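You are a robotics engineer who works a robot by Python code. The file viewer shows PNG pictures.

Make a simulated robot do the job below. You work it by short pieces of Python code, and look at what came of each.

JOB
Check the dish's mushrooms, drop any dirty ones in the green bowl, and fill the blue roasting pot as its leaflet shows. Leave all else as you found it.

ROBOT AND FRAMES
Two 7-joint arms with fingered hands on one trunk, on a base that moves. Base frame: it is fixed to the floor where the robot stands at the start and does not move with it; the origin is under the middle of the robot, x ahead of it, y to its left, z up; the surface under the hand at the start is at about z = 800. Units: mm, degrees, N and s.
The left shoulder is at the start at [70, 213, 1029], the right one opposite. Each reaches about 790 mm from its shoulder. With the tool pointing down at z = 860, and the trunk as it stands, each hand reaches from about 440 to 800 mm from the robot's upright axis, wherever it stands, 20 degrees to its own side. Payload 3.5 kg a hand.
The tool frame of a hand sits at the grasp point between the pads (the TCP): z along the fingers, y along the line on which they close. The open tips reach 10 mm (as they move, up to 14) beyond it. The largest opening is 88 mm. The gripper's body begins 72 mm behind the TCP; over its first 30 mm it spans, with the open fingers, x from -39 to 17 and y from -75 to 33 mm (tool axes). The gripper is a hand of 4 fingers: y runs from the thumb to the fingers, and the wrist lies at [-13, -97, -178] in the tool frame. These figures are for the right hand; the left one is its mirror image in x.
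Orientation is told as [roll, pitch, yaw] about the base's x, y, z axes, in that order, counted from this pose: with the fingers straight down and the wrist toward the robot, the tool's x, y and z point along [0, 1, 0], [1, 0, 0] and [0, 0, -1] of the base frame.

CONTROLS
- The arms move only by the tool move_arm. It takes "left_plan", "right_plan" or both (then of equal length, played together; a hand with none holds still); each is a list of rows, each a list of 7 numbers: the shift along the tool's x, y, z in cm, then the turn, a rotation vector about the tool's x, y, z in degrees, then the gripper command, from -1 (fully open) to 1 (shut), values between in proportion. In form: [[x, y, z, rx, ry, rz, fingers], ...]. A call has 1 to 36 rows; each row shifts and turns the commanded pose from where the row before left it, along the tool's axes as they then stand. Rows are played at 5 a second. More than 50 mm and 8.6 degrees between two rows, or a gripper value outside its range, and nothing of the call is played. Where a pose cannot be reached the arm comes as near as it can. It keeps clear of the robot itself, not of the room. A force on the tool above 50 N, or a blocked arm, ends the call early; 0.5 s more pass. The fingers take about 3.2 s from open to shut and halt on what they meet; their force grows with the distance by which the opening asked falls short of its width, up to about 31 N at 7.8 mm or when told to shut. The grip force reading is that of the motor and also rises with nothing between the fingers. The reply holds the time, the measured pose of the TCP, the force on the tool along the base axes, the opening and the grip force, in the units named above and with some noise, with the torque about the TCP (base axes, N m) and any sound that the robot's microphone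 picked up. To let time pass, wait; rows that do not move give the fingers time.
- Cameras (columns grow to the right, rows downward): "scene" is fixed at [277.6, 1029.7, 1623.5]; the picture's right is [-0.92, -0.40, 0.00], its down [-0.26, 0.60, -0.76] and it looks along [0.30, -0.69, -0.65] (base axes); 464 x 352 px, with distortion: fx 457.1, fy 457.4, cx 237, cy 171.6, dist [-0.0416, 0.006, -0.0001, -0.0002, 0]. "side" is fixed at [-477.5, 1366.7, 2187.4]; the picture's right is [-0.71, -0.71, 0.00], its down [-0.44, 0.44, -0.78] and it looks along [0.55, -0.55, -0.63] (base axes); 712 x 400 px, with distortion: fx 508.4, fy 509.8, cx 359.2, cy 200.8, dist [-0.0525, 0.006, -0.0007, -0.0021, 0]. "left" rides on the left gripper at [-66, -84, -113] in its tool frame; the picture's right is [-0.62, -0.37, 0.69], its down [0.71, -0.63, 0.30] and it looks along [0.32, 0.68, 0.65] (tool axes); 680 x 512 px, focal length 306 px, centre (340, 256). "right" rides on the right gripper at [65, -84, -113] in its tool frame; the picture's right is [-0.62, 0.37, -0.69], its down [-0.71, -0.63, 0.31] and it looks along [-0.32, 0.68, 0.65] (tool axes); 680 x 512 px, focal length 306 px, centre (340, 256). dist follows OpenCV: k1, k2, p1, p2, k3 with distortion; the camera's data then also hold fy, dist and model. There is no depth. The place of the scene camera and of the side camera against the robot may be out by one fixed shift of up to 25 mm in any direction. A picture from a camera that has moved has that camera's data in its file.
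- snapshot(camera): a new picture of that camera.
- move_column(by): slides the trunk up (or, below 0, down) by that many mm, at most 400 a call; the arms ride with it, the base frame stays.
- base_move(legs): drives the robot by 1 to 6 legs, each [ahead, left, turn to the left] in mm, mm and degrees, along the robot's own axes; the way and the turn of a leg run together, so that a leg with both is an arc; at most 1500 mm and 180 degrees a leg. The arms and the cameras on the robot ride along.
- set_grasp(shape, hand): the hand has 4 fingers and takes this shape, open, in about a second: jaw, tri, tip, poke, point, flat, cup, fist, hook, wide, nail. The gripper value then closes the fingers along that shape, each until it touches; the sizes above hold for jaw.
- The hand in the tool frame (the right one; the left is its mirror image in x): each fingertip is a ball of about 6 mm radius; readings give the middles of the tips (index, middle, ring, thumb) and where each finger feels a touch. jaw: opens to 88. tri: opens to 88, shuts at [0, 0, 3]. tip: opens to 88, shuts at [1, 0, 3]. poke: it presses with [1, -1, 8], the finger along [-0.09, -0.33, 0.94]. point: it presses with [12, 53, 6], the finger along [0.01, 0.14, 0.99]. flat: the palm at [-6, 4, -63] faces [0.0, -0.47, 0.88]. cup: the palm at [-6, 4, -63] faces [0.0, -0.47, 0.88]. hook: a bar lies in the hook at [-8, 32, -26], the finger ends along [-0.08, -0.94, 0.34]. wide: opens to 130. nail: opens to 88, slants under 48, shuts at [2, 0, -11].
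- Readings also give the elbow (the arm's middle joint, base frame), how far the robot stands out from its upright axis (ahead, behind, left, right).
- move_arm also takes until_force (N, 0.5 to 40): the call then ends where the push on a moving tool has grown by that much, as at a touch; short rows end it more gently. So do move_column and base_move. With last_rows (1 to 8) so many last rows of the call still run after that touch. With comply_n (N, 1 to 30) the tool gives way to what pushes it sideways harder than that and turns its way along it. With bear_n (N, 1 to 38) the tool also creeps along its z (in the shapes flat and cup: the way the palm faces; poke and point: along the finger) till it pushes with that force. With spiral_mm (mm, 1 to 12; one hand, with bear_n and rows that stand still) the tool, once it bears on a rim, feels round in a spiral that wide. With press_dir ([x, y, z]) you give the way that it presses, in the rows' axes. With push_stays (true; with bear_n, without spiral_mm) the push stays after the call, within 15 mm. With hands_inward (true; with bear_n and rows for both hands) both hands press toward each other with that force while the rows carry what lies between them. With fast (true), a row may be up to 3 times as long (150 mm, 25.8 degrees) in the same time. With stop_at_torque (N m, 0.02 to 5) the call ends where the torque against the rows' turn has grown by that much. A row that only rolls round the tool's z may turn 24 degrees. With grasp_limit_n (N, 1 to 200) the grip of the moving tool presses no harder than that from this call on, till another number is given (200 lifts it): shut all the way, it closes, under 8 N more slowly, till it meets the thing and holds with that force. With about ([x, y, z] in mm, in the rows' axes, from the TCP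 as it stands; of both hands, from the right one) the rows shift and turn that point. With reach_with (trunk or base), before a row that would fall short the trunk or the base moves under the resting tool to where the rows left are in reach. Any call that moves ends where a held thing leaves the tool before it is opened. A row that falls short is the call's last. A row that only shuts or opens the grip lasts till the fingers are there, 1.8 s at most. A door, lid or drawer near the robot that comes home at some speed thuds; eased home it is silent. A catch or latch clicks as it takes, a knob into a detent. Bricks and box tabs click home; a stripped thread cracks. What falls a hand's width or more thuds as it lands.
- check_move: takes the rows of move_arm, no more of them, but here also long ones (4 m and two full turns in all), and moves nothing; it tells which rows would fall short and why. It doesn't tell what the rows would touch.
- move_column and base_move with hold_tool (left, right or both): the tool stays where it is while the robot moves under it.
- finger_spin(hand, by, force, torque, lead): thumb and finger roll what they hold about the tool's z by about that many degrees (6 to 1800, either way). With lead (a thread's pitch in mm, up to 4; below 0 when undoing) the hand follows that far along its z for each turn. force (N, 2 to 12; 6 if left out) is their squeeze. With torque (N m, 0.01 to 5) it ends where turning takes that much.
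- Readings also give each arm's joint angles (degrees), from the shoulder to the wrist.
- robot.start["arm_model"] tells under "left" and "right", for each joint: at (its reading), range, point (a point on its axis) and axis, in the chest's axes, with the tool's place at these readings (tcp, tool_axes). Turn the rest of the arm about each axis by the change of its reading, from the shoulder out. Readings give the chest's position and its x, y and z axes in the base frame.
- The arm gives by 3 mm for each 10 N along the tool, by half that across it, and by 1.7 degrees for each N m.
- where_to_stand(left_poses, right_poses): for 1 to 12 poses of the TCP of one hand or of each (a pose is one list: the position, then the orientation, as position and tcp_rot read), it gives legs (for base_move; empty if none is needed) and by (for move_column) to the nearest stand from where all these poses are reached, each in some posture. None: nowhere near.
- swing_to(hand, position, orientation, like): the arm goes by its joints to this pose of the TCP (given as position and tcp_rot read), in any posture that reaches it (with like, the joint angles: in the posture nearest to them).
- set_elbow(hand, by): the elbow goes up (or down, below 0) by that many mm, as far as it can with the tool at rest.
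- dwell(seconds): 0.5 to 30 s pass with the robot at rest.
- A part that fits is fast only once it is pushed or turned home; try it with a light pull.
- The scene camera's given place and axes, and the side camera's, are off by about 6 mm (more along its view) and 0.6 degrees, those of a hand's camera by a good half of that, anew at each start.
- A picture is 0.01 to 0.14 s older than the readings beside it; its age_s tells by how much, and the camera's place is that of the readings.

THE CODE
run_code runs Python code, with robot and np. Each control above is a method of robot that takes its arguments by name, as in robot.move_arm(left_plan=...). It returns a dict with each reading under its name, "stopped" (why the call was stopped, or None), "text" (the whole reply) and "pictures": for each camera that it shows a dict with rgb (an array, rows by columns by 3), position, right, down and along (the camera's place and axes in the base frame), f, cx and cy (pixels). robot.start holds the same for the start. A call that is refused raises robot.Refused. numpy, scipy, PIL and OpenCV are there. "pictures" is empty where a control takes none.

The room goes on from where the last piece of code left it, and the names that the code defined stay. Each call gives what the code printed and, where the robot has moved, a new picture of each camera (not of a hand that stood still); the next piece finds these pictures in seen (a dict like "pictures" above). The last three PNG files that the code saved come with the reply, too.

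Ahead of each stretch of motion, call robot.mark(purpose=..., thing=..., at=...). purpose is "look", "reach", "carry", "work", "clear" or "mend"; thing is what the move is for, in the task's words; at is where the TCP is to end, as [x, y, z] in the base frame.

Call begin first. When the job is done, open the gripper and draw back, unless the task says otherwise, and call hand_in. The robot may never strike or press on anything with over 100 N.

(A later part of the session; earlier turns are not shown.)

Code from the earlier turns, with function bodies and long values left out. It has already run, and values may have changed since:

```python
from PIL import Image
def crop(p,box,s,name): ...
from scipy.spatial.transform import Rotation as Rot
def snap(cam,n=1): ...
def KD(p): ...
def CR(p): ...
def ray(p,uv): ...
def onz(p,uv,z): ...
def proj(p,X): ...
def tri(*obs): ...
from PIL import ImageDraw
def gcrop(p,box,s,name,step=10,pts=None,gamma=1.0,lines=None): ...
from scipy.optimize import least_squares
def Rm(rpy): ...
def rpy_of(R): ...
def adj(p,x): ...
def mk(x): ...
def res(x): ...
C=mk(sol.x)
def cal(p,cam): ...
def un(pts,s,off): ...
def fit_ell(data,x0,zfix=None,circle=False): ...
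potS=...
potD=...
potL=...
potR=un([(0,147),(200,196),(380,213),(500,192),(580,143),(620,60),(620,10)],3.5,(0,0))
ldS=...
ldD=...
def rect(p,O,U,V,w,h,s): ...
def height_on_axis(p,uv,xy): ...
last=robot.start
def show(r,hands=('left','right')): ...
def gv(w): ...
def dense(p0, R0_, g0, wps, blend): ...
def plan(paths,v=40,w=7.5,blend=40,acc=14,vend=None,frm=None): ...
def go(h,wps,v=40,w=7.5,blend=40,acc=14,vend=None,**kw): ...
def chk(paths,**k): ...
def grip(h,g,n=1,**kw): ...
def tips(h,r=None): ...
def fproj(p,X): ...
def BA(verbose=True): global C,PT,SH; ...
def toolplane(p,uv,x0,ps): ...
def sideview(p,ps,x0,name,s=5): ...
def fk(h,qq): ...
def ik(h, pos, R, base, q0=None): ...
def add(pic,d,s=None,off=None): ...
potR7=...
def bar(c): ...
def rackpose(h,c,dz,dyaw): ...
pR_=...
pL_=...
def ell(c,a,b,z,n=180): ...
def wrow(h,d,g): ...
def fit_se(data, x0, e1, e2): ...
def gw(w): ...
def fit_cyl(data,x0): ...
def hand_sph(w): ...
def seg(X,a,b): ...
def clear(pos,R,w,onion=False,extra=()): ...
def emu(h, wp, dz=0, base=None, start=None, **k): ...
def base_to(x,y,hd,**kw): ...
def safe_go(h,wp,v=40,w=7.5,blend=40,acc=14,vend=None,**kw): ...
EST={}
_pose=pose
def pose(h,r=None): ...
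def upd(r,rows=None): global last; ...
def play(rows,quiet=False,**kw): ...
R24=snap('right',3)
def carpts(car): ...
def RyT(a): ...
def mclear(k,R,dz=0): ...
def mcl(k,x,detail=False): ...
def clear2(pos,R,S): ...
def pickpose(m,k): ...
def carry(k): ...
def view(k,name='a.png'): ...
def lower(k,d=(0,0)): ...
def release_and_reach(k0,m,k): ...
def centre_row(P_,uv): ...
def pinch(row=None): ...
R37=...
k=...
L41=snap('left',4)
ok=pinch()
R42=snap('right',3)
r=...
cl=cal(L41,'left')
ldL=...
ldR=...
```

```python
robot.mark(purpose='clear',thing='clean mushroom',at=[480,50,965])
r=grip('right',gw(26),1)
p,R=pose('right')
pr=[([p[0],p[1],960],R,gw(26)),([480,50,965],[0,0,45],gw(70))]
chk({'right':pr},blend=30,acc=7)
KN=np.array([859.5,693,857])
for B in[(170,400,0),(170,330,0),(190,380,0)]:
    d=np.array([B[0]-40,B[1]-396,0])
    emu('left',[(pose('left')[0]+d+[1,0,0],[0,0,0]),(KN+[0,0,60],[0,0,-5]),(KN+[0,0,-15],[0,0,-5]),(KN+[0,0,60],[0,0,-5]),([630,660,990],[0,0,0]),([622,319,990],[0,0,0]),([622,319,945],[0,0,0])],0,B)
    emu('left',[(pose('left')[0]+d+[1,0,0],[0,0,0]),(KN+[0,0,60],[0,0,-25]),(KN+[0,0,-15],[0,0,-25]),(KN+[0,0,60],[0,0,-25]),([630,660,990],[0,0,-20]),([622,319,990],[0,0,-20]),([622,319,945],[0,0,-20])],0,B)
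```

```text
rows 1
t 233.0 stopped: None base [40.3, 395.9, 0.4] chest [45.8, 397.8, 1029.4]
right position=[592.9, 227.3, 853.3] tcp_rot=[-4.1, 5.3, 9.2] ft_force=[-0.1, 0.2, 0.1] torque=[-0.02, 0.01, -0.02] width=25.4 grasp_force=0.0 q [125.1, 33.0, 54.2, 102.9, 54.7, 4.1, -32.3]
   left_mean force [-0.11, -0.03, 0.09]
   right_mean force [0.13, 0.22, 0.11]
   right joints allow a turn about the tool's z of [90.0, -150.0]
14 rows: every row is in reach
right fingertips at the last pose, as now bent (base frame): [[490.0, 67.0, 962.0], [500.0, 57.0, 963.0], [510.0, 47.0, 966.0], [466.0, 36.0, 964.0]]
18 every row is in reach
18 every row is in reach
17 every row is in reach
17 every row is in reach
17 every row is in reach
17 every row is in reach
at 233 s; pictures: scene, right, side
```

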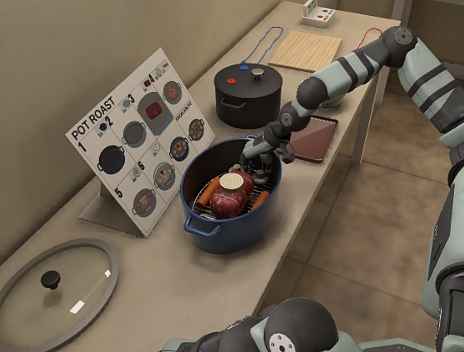

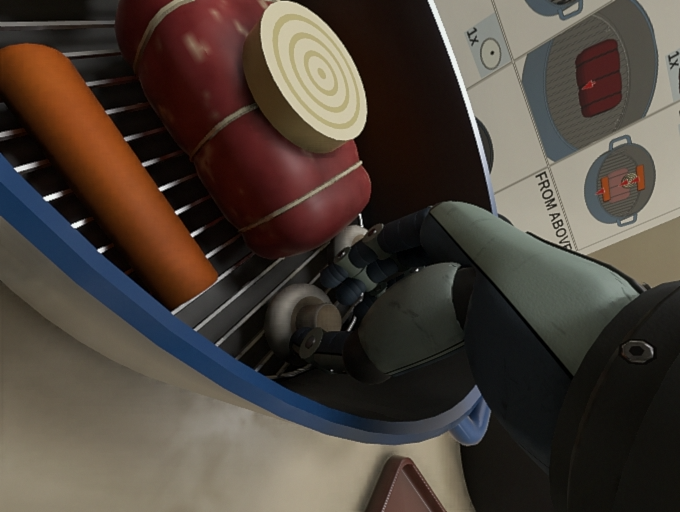

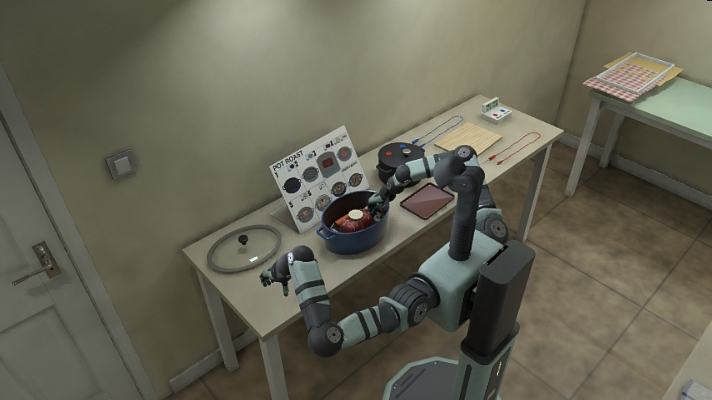

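```python
r=safe_go('right',pr,blend=30,acc=7,vend=12)
S43=snap('scene',10);R43=snap('right',3)
robot.mark(purpose='reach',thing='lid',at=[859,691,850])
r=base_to(172,396,0.4)
oLd=[0,0,-5];tK=np.r_[KN[:2],853]-Rm(oLd)@[2.5,-1,0]
r=safe_go('left',[(tK+[0,0,85],oLd,gv(58)),(tK+[0,0,32],oLd,gv(58))],blend=45,vend=7)
L44=snap('left',4);cl=cal(L44,'left')
def ellr(c,a,b,z,yaw,n=120): return (ell((0,0),a,b,0,n)@Rot.from_euler('z',yaw,degrees=True).as_matrix().T)+[c[0],c[1],z]
gcrop(L44,(0,0,680,512),1.9,'a.png',step=20,pts=proj(cl,np.vstack([ellr((859,692),153,113,812,-4.9),ell(KN,18,18,857,24)])))
gcrop(L44,(290,230,450,400),6,'b.png',step=10,gamma=.6,pts=proj(cl,np.vstack([ell(KN,18,18,857,24),ell(KN,18,18,845,24)])))
gcrop(S43,(170,125,290,240),8,'c.png',gamma=.7)
```

```text
rows 13
t 236.2 stopped: None base [40.3, 395.9, 0.4] chest [44.4, 397.1, 1031.3]
right position=[477.6, 49.5, 966.0] tcp_rot=[-0.2, 0.0, 44.9] ft_force=[-0.2, -0.3, 0.0] torque=[0.01, -0.03, 0.02] width=70.9 grasp_force=0.1 q [157.5, 74.7, 47.7, 103.8, 71.3, -30.2, -98.1]
   right joints allow a turn about the tool's z of [290.0, -160.0]
t 238.2 stopped: None base [175.1, 394.8, 0.2] chest [175.9, 395.5, 1031.0]
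left position=[600.2, 809.7, 984.9] tcp_rot=[0.4, 0.2, 0.3] ft_force=[0.3, 0.3, 0.3] torque=[-0.02, 0.0, 0.0] width=59.9 grasp_force=0.0 q [170.8, 76.8, 42.9, 109.9, 83.3, -7.0, -60.6]
right position=[610.5, 49.2, 966.4] tcp_rot=[-0.2, 0.0, 44.9] ft_force=[-0.6, 0.8, -0.1] torque=[-0.01, 0.01, 0.02] width=70.8 grasp_force=0.0 q [157.5, 74.8, 47.7, 103.9, 71.4, -30.2, -98.1]
rows 13
t 241.3 stopped: None base [175.1, 394.8, 0.2] chest [178.2, 396.0, 1030.3]
left position=[861.8, 691.0, 884.7] tcp_rot=[0.0, 0.2, -5.0] ft_force=[-0.3, -0.1, -0.4] torque=[0.03, 0.0, 0.02] width=58.3 grasp_force=0.0 q [116.7, 29.3, 47.2, 57.6, 41.1, -17.6, -55.1]
   left joints allow a turn about the tool's z of [40.0, -50.0]
at 241 s; pictures: scene, right, left, side, a.png, b.png, c.png
```

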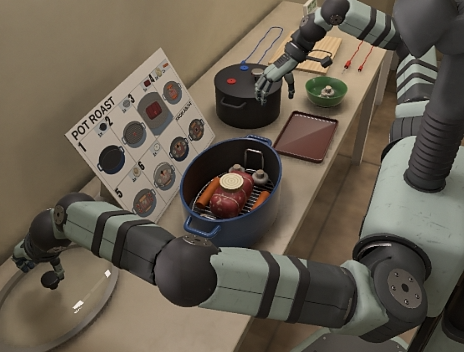

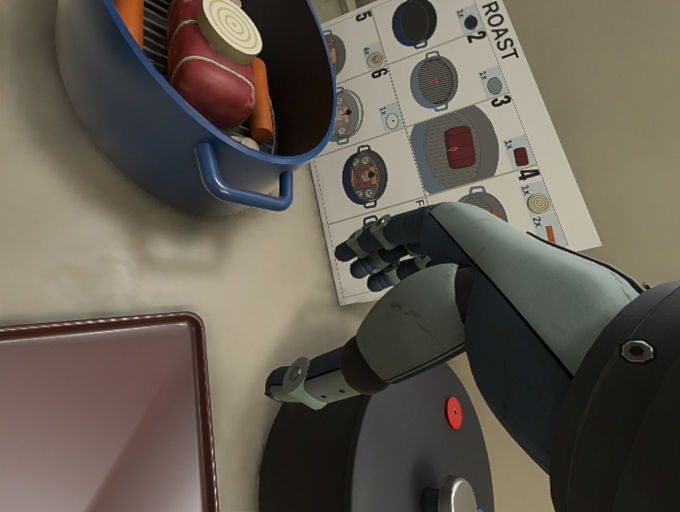

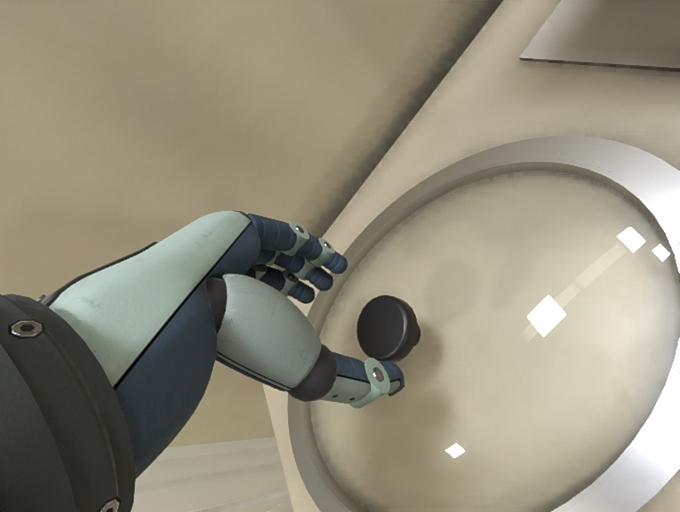

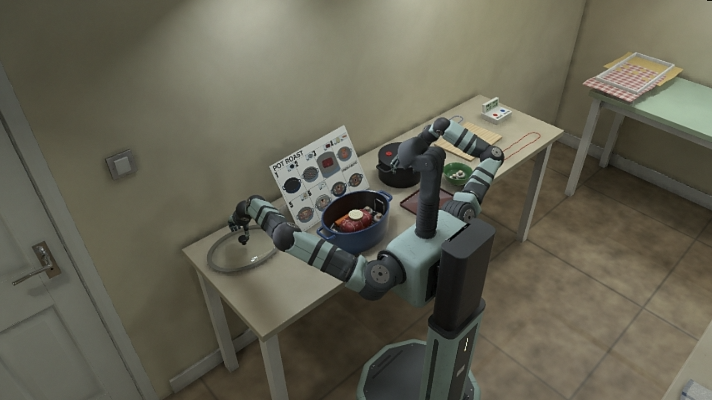

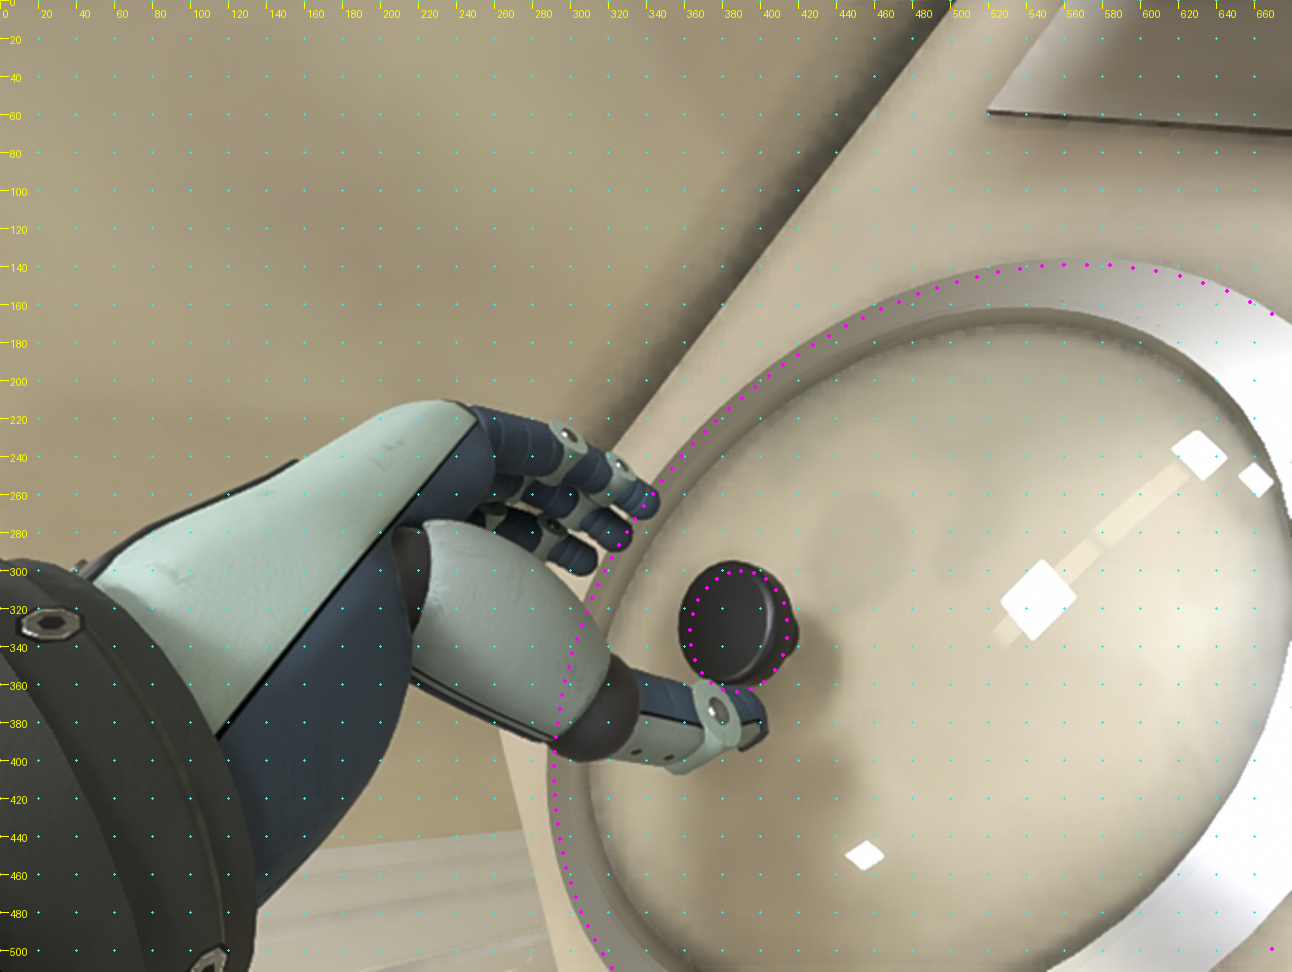

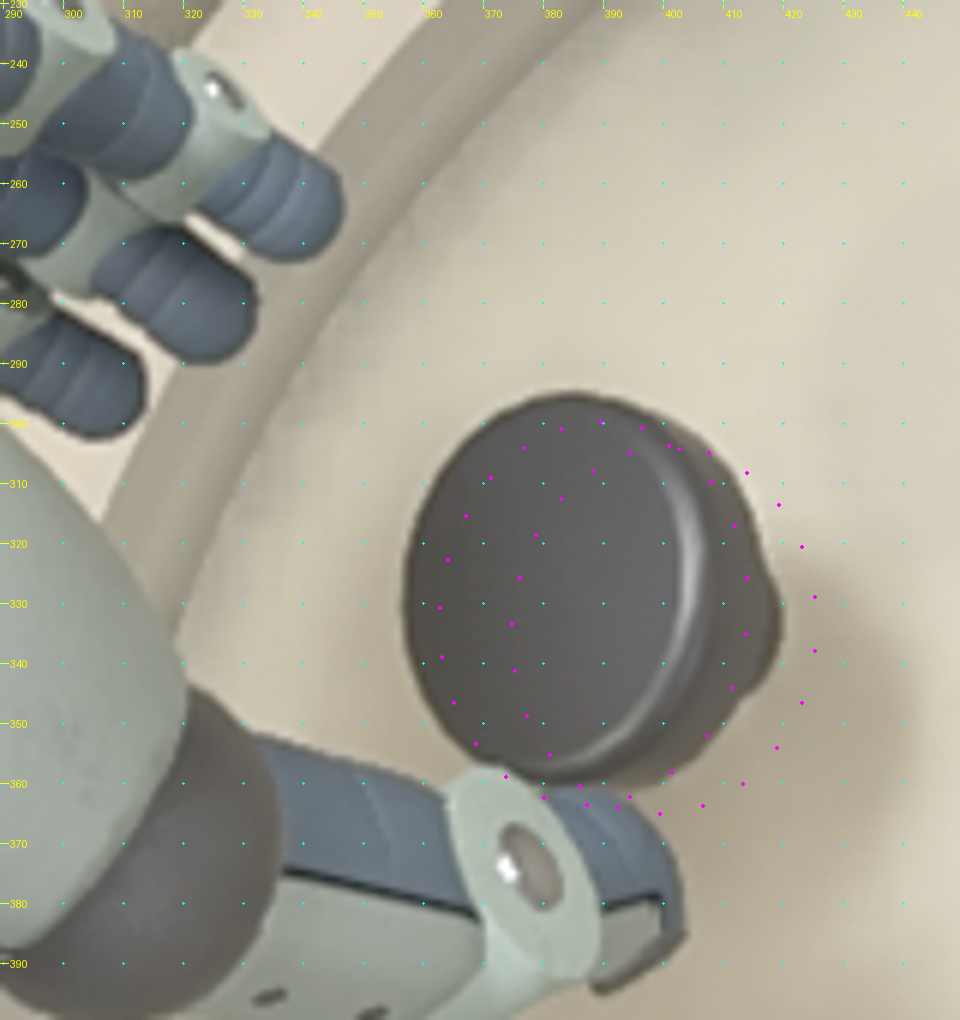

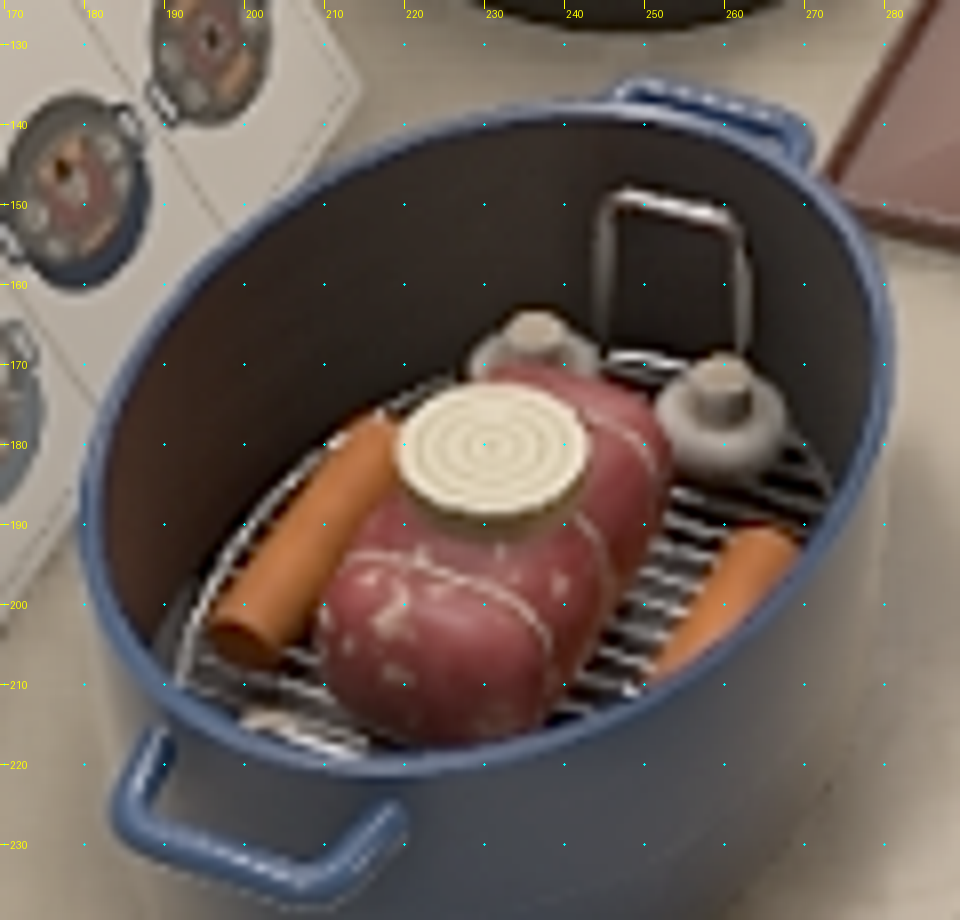

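```python
def fit_knob(data,x0):
    rays=[(ray(p,uv),w) for p,uvs,w in data for uv in uvs]
    def f(x):
        c=x[:3];r=[]
        for (o,d),w in rays:
            X=o+d*((c-o)@d+np.linspace(-40,40,801)[:,None])-c;q=np.c_[np.linalg.norm(X[:,:2],axis=1)-x[3]+3,np.abs(X[:,2])-x[4]+3]
            r.append(w*((np.minimum(q.max(1),0)+np.linalg.norm(np.maximum(q,0),axis=1)).min()-3))
        return np.array(r)
    s=least_squares(f,x0);return s.x,s.fun
c41=cal(L41,'left')
kn=fit_knob([(cl,un([(402,600),(420,510),(480,425),(570,391),(660,412),(730,470),(757,530),(715,730),(650,778),(580,788),(440,720)],6,(290,230)),1),
 (c41,un([(428,431),(460,445),(473,490),(400,582),(370,582),(345,540),(375,470)],6,(290,0)),.5),
 (C['R12'],un([(590,426),(620,450),(629,495),(610,550),(560,567),(530,548),(526,460),(550,434)],6,(500,80)),.3)],[860,693,853,18,7]);print(*kn)
ld4=un([(603,965),(560,870),(547,780),(590,580),(670,455),(780,360),(900,295),(1000,266),(1100,257),(1200,272),(1285,312),(1285,898),(1215,966)],1.9,(0,0))
print(*fit_ell([(cl,ld4),(c41,ldL)],[855,695,815,150,110,0]))
print(*fit_ell([(cl,ld4)],[855,695,815,150,110,0],zfix=814))
in4=un([(640,535),(700,460),(800,378),(900,330),(1030,307),(1130,325),(1210,378),(1260,455),(1288,560),(1280,690),(1230,810),(1150,900),(1080,965),(625,965),(580,860),(570,780)],1.9,(0,0))
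print(*fit_ell([(cl,in4)],[855,695,815,140,100,0],zfix=817))
```

```text
[864.1 693.9 853.   19.3   5.4] [ 0.5  0.4  0.3 -0.2 -0.3 -0.2 -0.1 -0.  -0.1 -0.2  0.2  0.2  0.5  0.4 -0.2 -0.6 -0.6 -0.1  0.4 -0.4 -0.7 -1.1 -0.6  0.2  0.7  0.7]
[863.6 692.9 809.4 156.4 114.4  -4.5] [ 2.7  2.8  3.2  4.6  4.2  0.3 -0.5 -0.5  0.4  1.3  1.6  0.4  0.3 -2.1 -0.1 -4.7 -4.9  1.1 -0.5  0.4 -0.7 -2.1 -0.9 -0.1  0.7 -0.2  0.3 -0.3  0.4 -2.4 -4.4]
[  862.6   692.5 10496.4   154.7   113.     -6.4] [ 1.3 -0.3 -1.2  0.4  1.6 -0.8 -0.8 -0.6  0.1  0.6  0.5 -0.5 -0.4]
[  858.1   694.7 13246.3   136.3    98.2    -1. ] [ 1.8  0.4 -0.7 -1.1 -0.   0.7  0.4 -0.3 -0.1  0.6  0.5 -1.1 -0.9  2.  -0.9 -1.3]
at 241 s; pictures: none, as the robot has not moved
```

```python
def fit_sup(data,x0,fix={}):
    free=[i for i in range(7) if i not in fix]
    def full(y):
        x=np.array(x0,float);x[free]=y
        for i,v in fix.items(): x[i]=v
        return x
    rays=[ray(p,uv) for p,uvs in data for uv in uvs];O=np.array([r[0] for r in rays]);D=np.array([r[1] for r in rays])
    def f(y):
        cx,cy,z,a,b,th,n=full(y);X=(O+D*((z-O[:,2])/D[:,2])[:,None]-[cx,cy,z])@Rot.from_euler('z',th,degrees=True).as_matrix()
        k=(np.abs(X[:,0]/b)**n+np.abs(X[:,1]/a)**n)**(1/n);return (1-1/k)*np.linalg.norm(X,axis=1)
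    s=least_squares(f,np.array(x0,float)[free]);return np.round(full(s.x),2).tolist(),round(float(s.fun.std()),2)
print('pot',*fit_sup([(C['S'],potS),(C['D'],potD),(C['L'],potL),(C['R'],potR),(C['R7'],potR7),(C['R12'],pR_),(C['L12'],pL_)],[623,320,910,150,100,0,2]))
print('lid',*fit_sup([(cl,ld4),(c41,ldL),(C['R12'],ldR),(C['S'],ldS),(C['D'],ldD)],[860,693,812,150,110,0,2]))
for nm,d in dict(L44=(cl,ld4),L41=(c41,ldL),R12=(C['R12'],ldR),S=(C['S'],ldS),D=(C['D'],ldD)).items():
    print(nm,*fit_sup([d],[860,693,812,150,110,0,2],{2:812,6:2.2}))
print('inner',*fit_sup([(cl,in4)],[860,693,812,140,100,0,2],{2:816,6:2.2}))
```

```text
pot [621.64, 320.09, 912.95, 149.02, 107.49, -0.1, 2.0] 1.84
lid [859.94, 693.22, 809.74, 155.28, 115.26, -3.88, 2.0] 3.39
L44 [863.43, 692.99, 812.0, 155.12, 111.78, -8.16, 2.2] 1.61
L41 [858.35, 692.28, 812.0, 150.71, 110.5, -3.53, 2.2] 1.52
R12 [858.89, 687.31, 812.0, 153.66, 113.26, -3.64, 2.2] 1.11
S [855.39, 689.58, 812.0, 143.93, 112.46, -2.27, 2.2] 2.01
D [852.92, 695.79, 812.0, 150.95, 115.27, -1.42, 2.2] 1.8
inner [858.83, 695.48, 816.0, 135.25, 97.16, -1.4, 2.2] 1.65
at 241 s; pictures: none, as the robot has not moved
```

```python
def topview(p,c,z,half=(140,180),s=2.5,yaws=(),ab=(153,113),g=.8):
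    O=np.array([c[0]+half[0],c[1]+half[1],z]);a=rect(p,O,np.array([0,-1.,0]),np.array([-1.,0,0]),2*half[1],2*half[0],s)
    im=Image.fromarray((255*(a/255.)**g).astype(np.uint8));d=ImageDraw.Draw(im)
    for yw,col in zip(yaws,[(255,0,255),(0,255,255)]):
        for X in ellr(c,*ab,z,yw,90):
            u,v=(O[1]-X[1])*s,(O[0]-X[0])*s;d.ellipse([u-1,v-1,u+1,v+1],fill=col)
    return im
def grid(ims,name,n=2):
    w,h=ims[0].size;G=Image.new('RGB',(w*n,h*(-(-len(ims)//n))))
    for i,m_ in enumerate(ims): G.paste(m_,((i%n)*w,(i//n)*h))
    G.save(name)
topview(cl,(862,693),812,s=3.4,yaws=[-3.5]).save('a.png')
grid([topview(p,(860,693),812,s=1.9,yaws=[-3.5]) for p in(c41,cal(R24,'right'),cal(R37,'right'),C['S'])],'b.png')
```

```text
at 241 s; pictures: a.png, b.png
```

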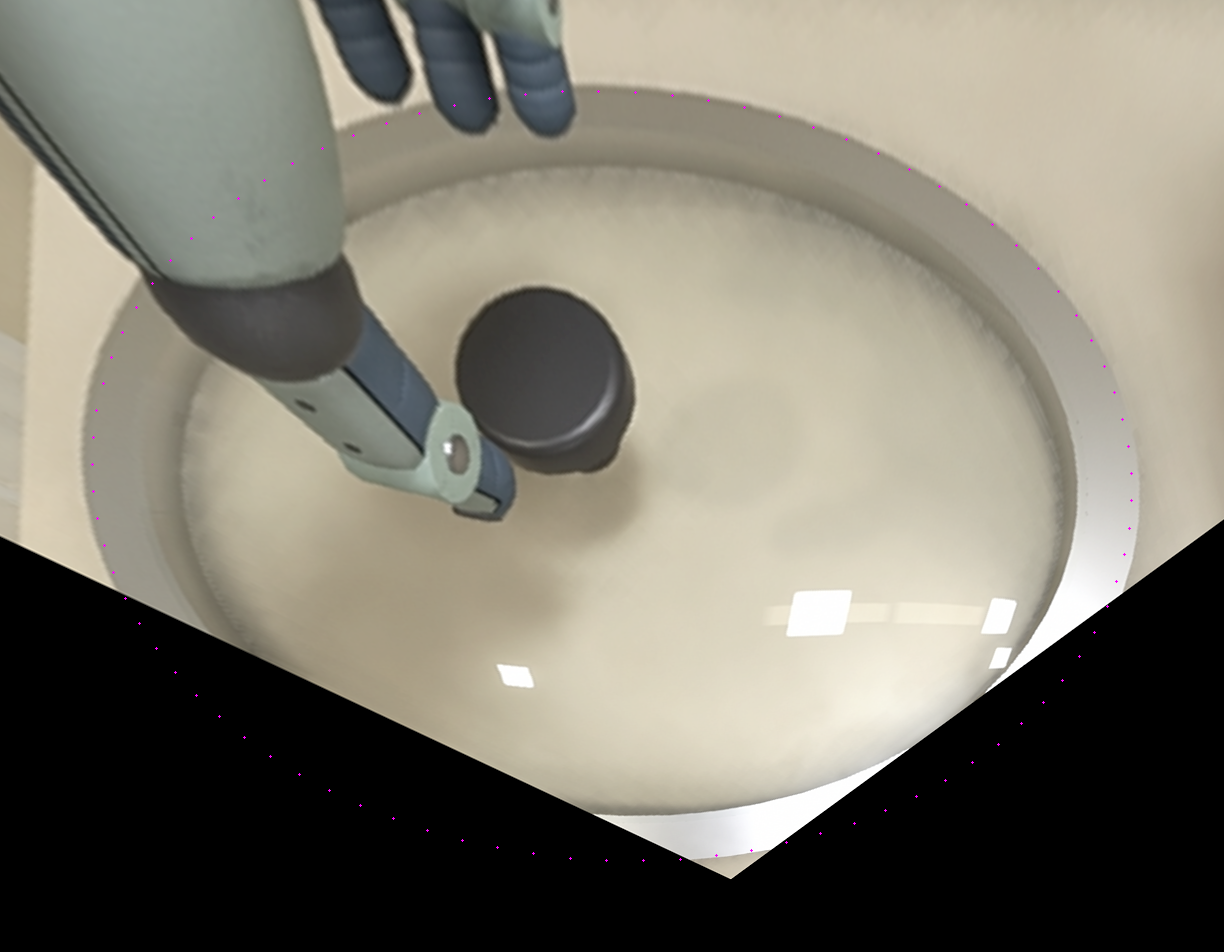

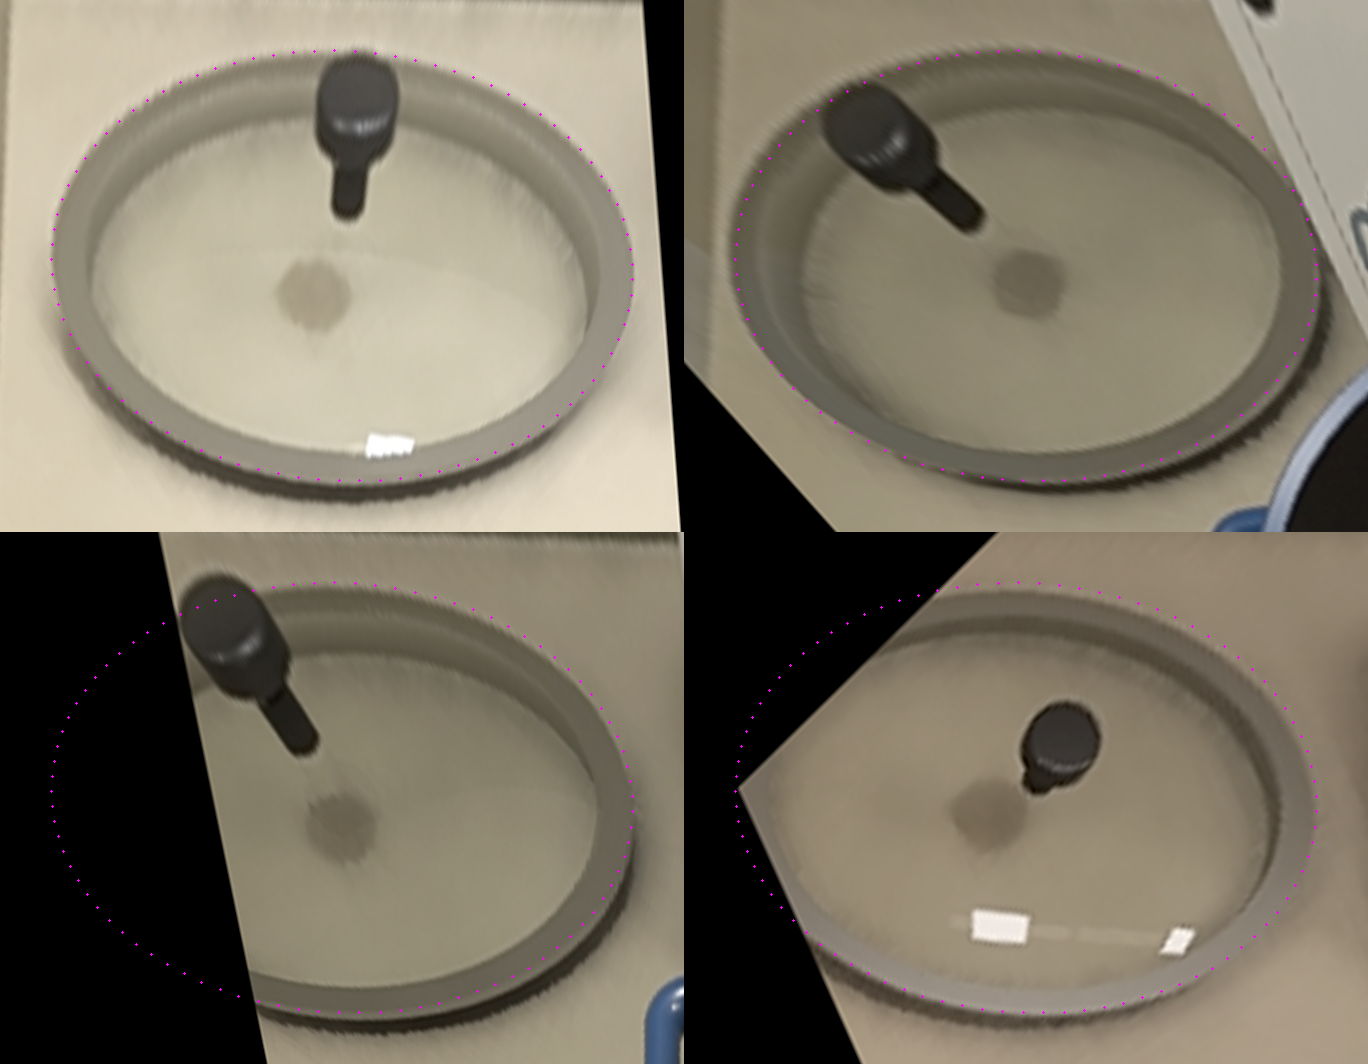

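```python
tK=np.array([861.7,692.3,853])-Rm(oLd)@[2.5,-1,0];EST['left']=_pose('left')
r=go('left',[(tK,oLd,gv(54))],v=12,acc=6,vend=4)
if np.linalg.norm(r['left_ft_force'])<3:
    r=grip('left',1,3,grasp_limit_n=28);print(r['left_fingertips'])
L45=snap('left',3);gcrop(L45,(290,230,450,400),6,'a.png',step=10,gamma=.6)
```

```text
rows 6
t 242.8 stopped: None base [175.1, 394.8, 0.2] chest [178.2, 396.0, 1030.3]
left position=[860.6, 688.8, 854.1] tcp_rot=[0.0, 0.2, -5.0] ft_force=[-0.5, 0.1, -0.5] torque=[0.02, 0.02, -0.03] width=54.9 grasp_force=0.0 q [113.7, 30.0, 47.0, 59.1, 38.2, -14.8, -54.3]
   left joints allow a turn about the tool's z of [40.0, -50.0]
rows 3
t 245.1 stopped: None base [175.0, 394.8, 0.2] chest [177.6, 395.5, 1030.1]
left position=[860.9, 688.6, 855.2] tcp_rot=[0.0, 0.2, -5.1] ft_force=[-3.1, -1.9, 0.5] torque=[0.01, 0.01, -0.06] width=24.2 grasp_force=28.3 q [113.6, 29.9, 47.0, 59.0, 38.1, -15.0, -54.3]
   left_mean force [-0.67, -0.49, 0.45]
   left_touch [[-1.6, 16.0, 3.0], [9.4, 18.1, 4.3], [19.6, 10.5, 1.1], [1.4, -18.1, 3.0]]
   right_mean force [0.22, -0.05, 0.03]
   left joints allow a turn about the tool's z of [40.0, -50.0]
[[-3.2, 18.0, 2.6], [9.0, 21.1, 3.0], [23.1, 13.8, -0.6], [0.1, -22.3, 2.1]]
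at 245 s; pictures: scene, left, side, a.png
```

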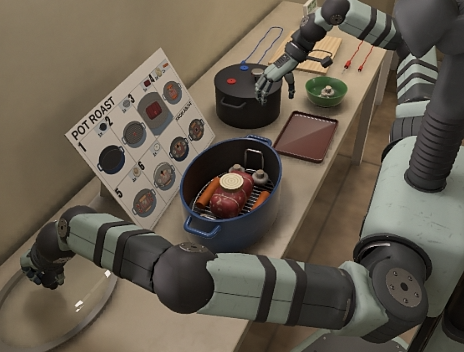

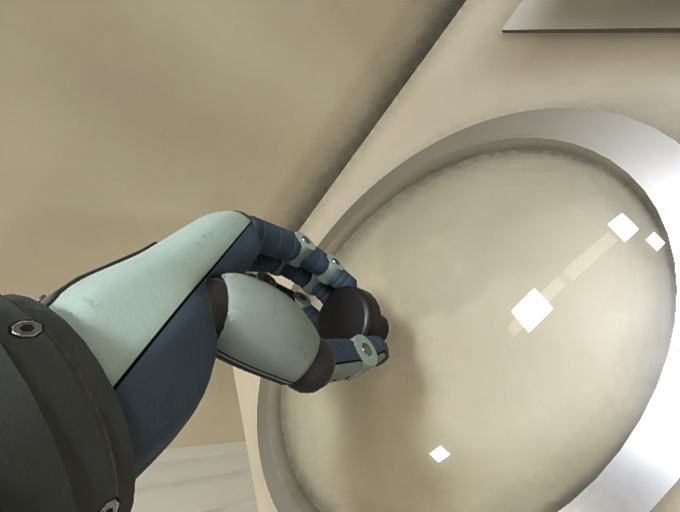

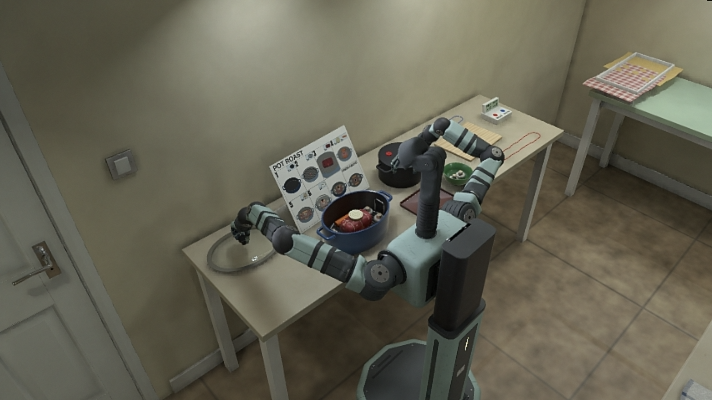

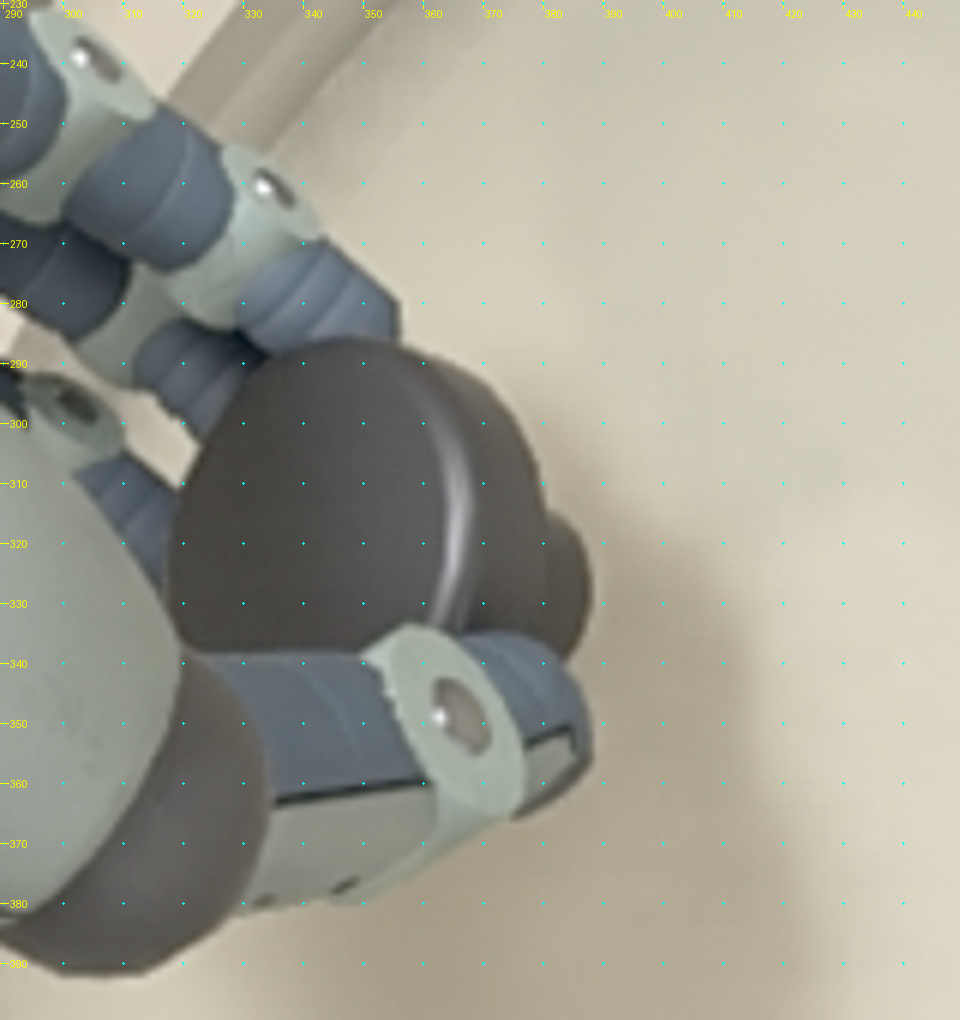

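```python
oP=[0,0,-1.3];tP=np.array([621.8,319.3,957])-Rm(oP)@[5,-.6,0];print(tP)
robot.mark(purpose='carry',thing='lid',at=[float(x) for x in tP])
p,_=pose('left')
r=go('left',[(p+[0,0,25],oLd)],v=12,acc=5,vend=10)
L46=snap('left',3);dif=np.abs(L46['rgb'][275:345,310:395].astype(float)-L45['rgb'][275:345,310:395]).mean();print('diff',dif)
t=r.get('left_touch') or []
if r['left_ft_force'][2]<-1.5 and sum(x is not None for x in t)>=3 and abs(r['left_width']-24.5)<4:
    r=safe_go('left',[(p+[-10,0,60],oLd),([640,675,1003],[0,0,-3]),(tP+[0,0,46],oP),(tP+[0,0,20],oP)],v=34,blend=[25,110,20],acc=6,vend=5)
    L47=snap('left',4);R47=snap('right',4);S47=snap('scene',8);D47=snap('side',8)
```

```text
[622.3 314.3 957. ]
rows 4
t 246.4 stopped: None base [175.1, 394.8, 0.2] chest [179.3, 396.2, 1030.3]
left position=[863.6, 690.6, 877.6] tcp_rot=[-0.2, -0.2, -5.0] ft_force=[0.2, -0.3, -5.8] torque=[-0.02, 0.0, -0.02] width=23.9 grasp_force=27.4 q [116.2, 29.4, 46.6, 58.2, 39.8, -17.1, -54.3]
   left_touch [[-3.7, 15.8, 2.9], [8.8, 18.8, 4.4], [19.8, 9.9, -0.4], [-0.6, -18.8, 2.2]]
   left joints allow a turn about the tool's z of [40.0, -50.0]
diff 9.495686274509804
rows 24
t 251.6 stopped: None base [175.1, 394.8, 0.2] chest [178.5, 393.4, 1029.8]
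left position=[622.8, 312.7, 976.6] tcp_rot=[0.2, 0.0, -1.4] ft_force=[-0.1, -0.7, -6.9] torque=[-0.07, -0.02, 0.02] width=23.5 grasp_force=28.0 q [144.1, -7.4, 71.8, 95.9, 66.9, -14.3, 12.2]
   left_touch [[-4.2, 15.7, 3.2], [7.7, 18.1, 3.9], [20.2, 11.8, 0.2], [1.5, -17.5, 3.0]]
   left joints allow a turn about the tool's z of [180.0, -10.0]
at 252 s; pictures: scene, left, side
```

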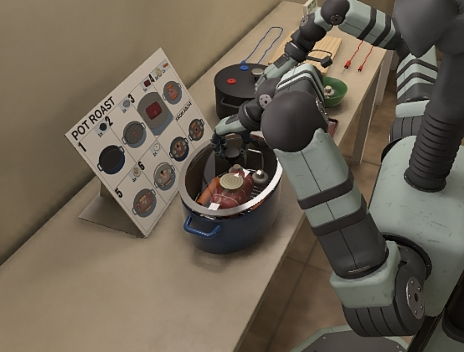

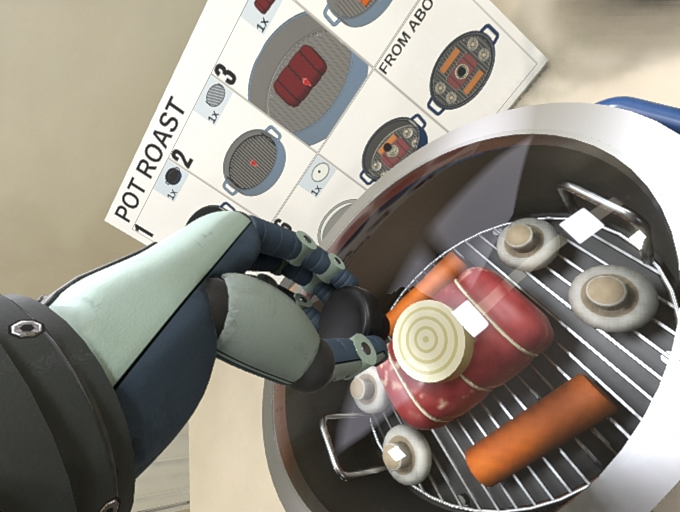

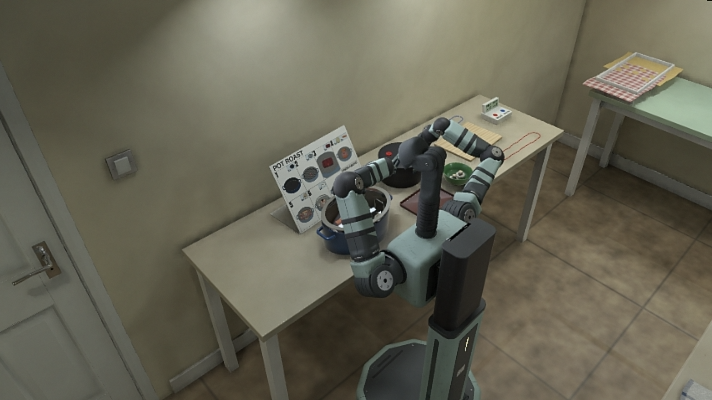

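```python
E=ellr((621.8,319.3),153,113,935,0)
gcrop(R47,(40,0,380,230),3.7,'a.png',step=20,gamma=.7,pts=proj(cal(R47,'right'),np.vstack([E,ell((622,319),150,110,912)])))
gcrop(S47,(170,115,295,245),8,'b.png',step=10,gamma=.7,pts=proj(cal(S47,'scene'),np.vstack([E])))
gcrop(L47,(240,80,680,512),2.7,'c.png',step=20,pts=proj(cal(L47,'left'),np.vstack([E])))
```

```text
at 252 s; pictures: a.png, b.png, c.png
```

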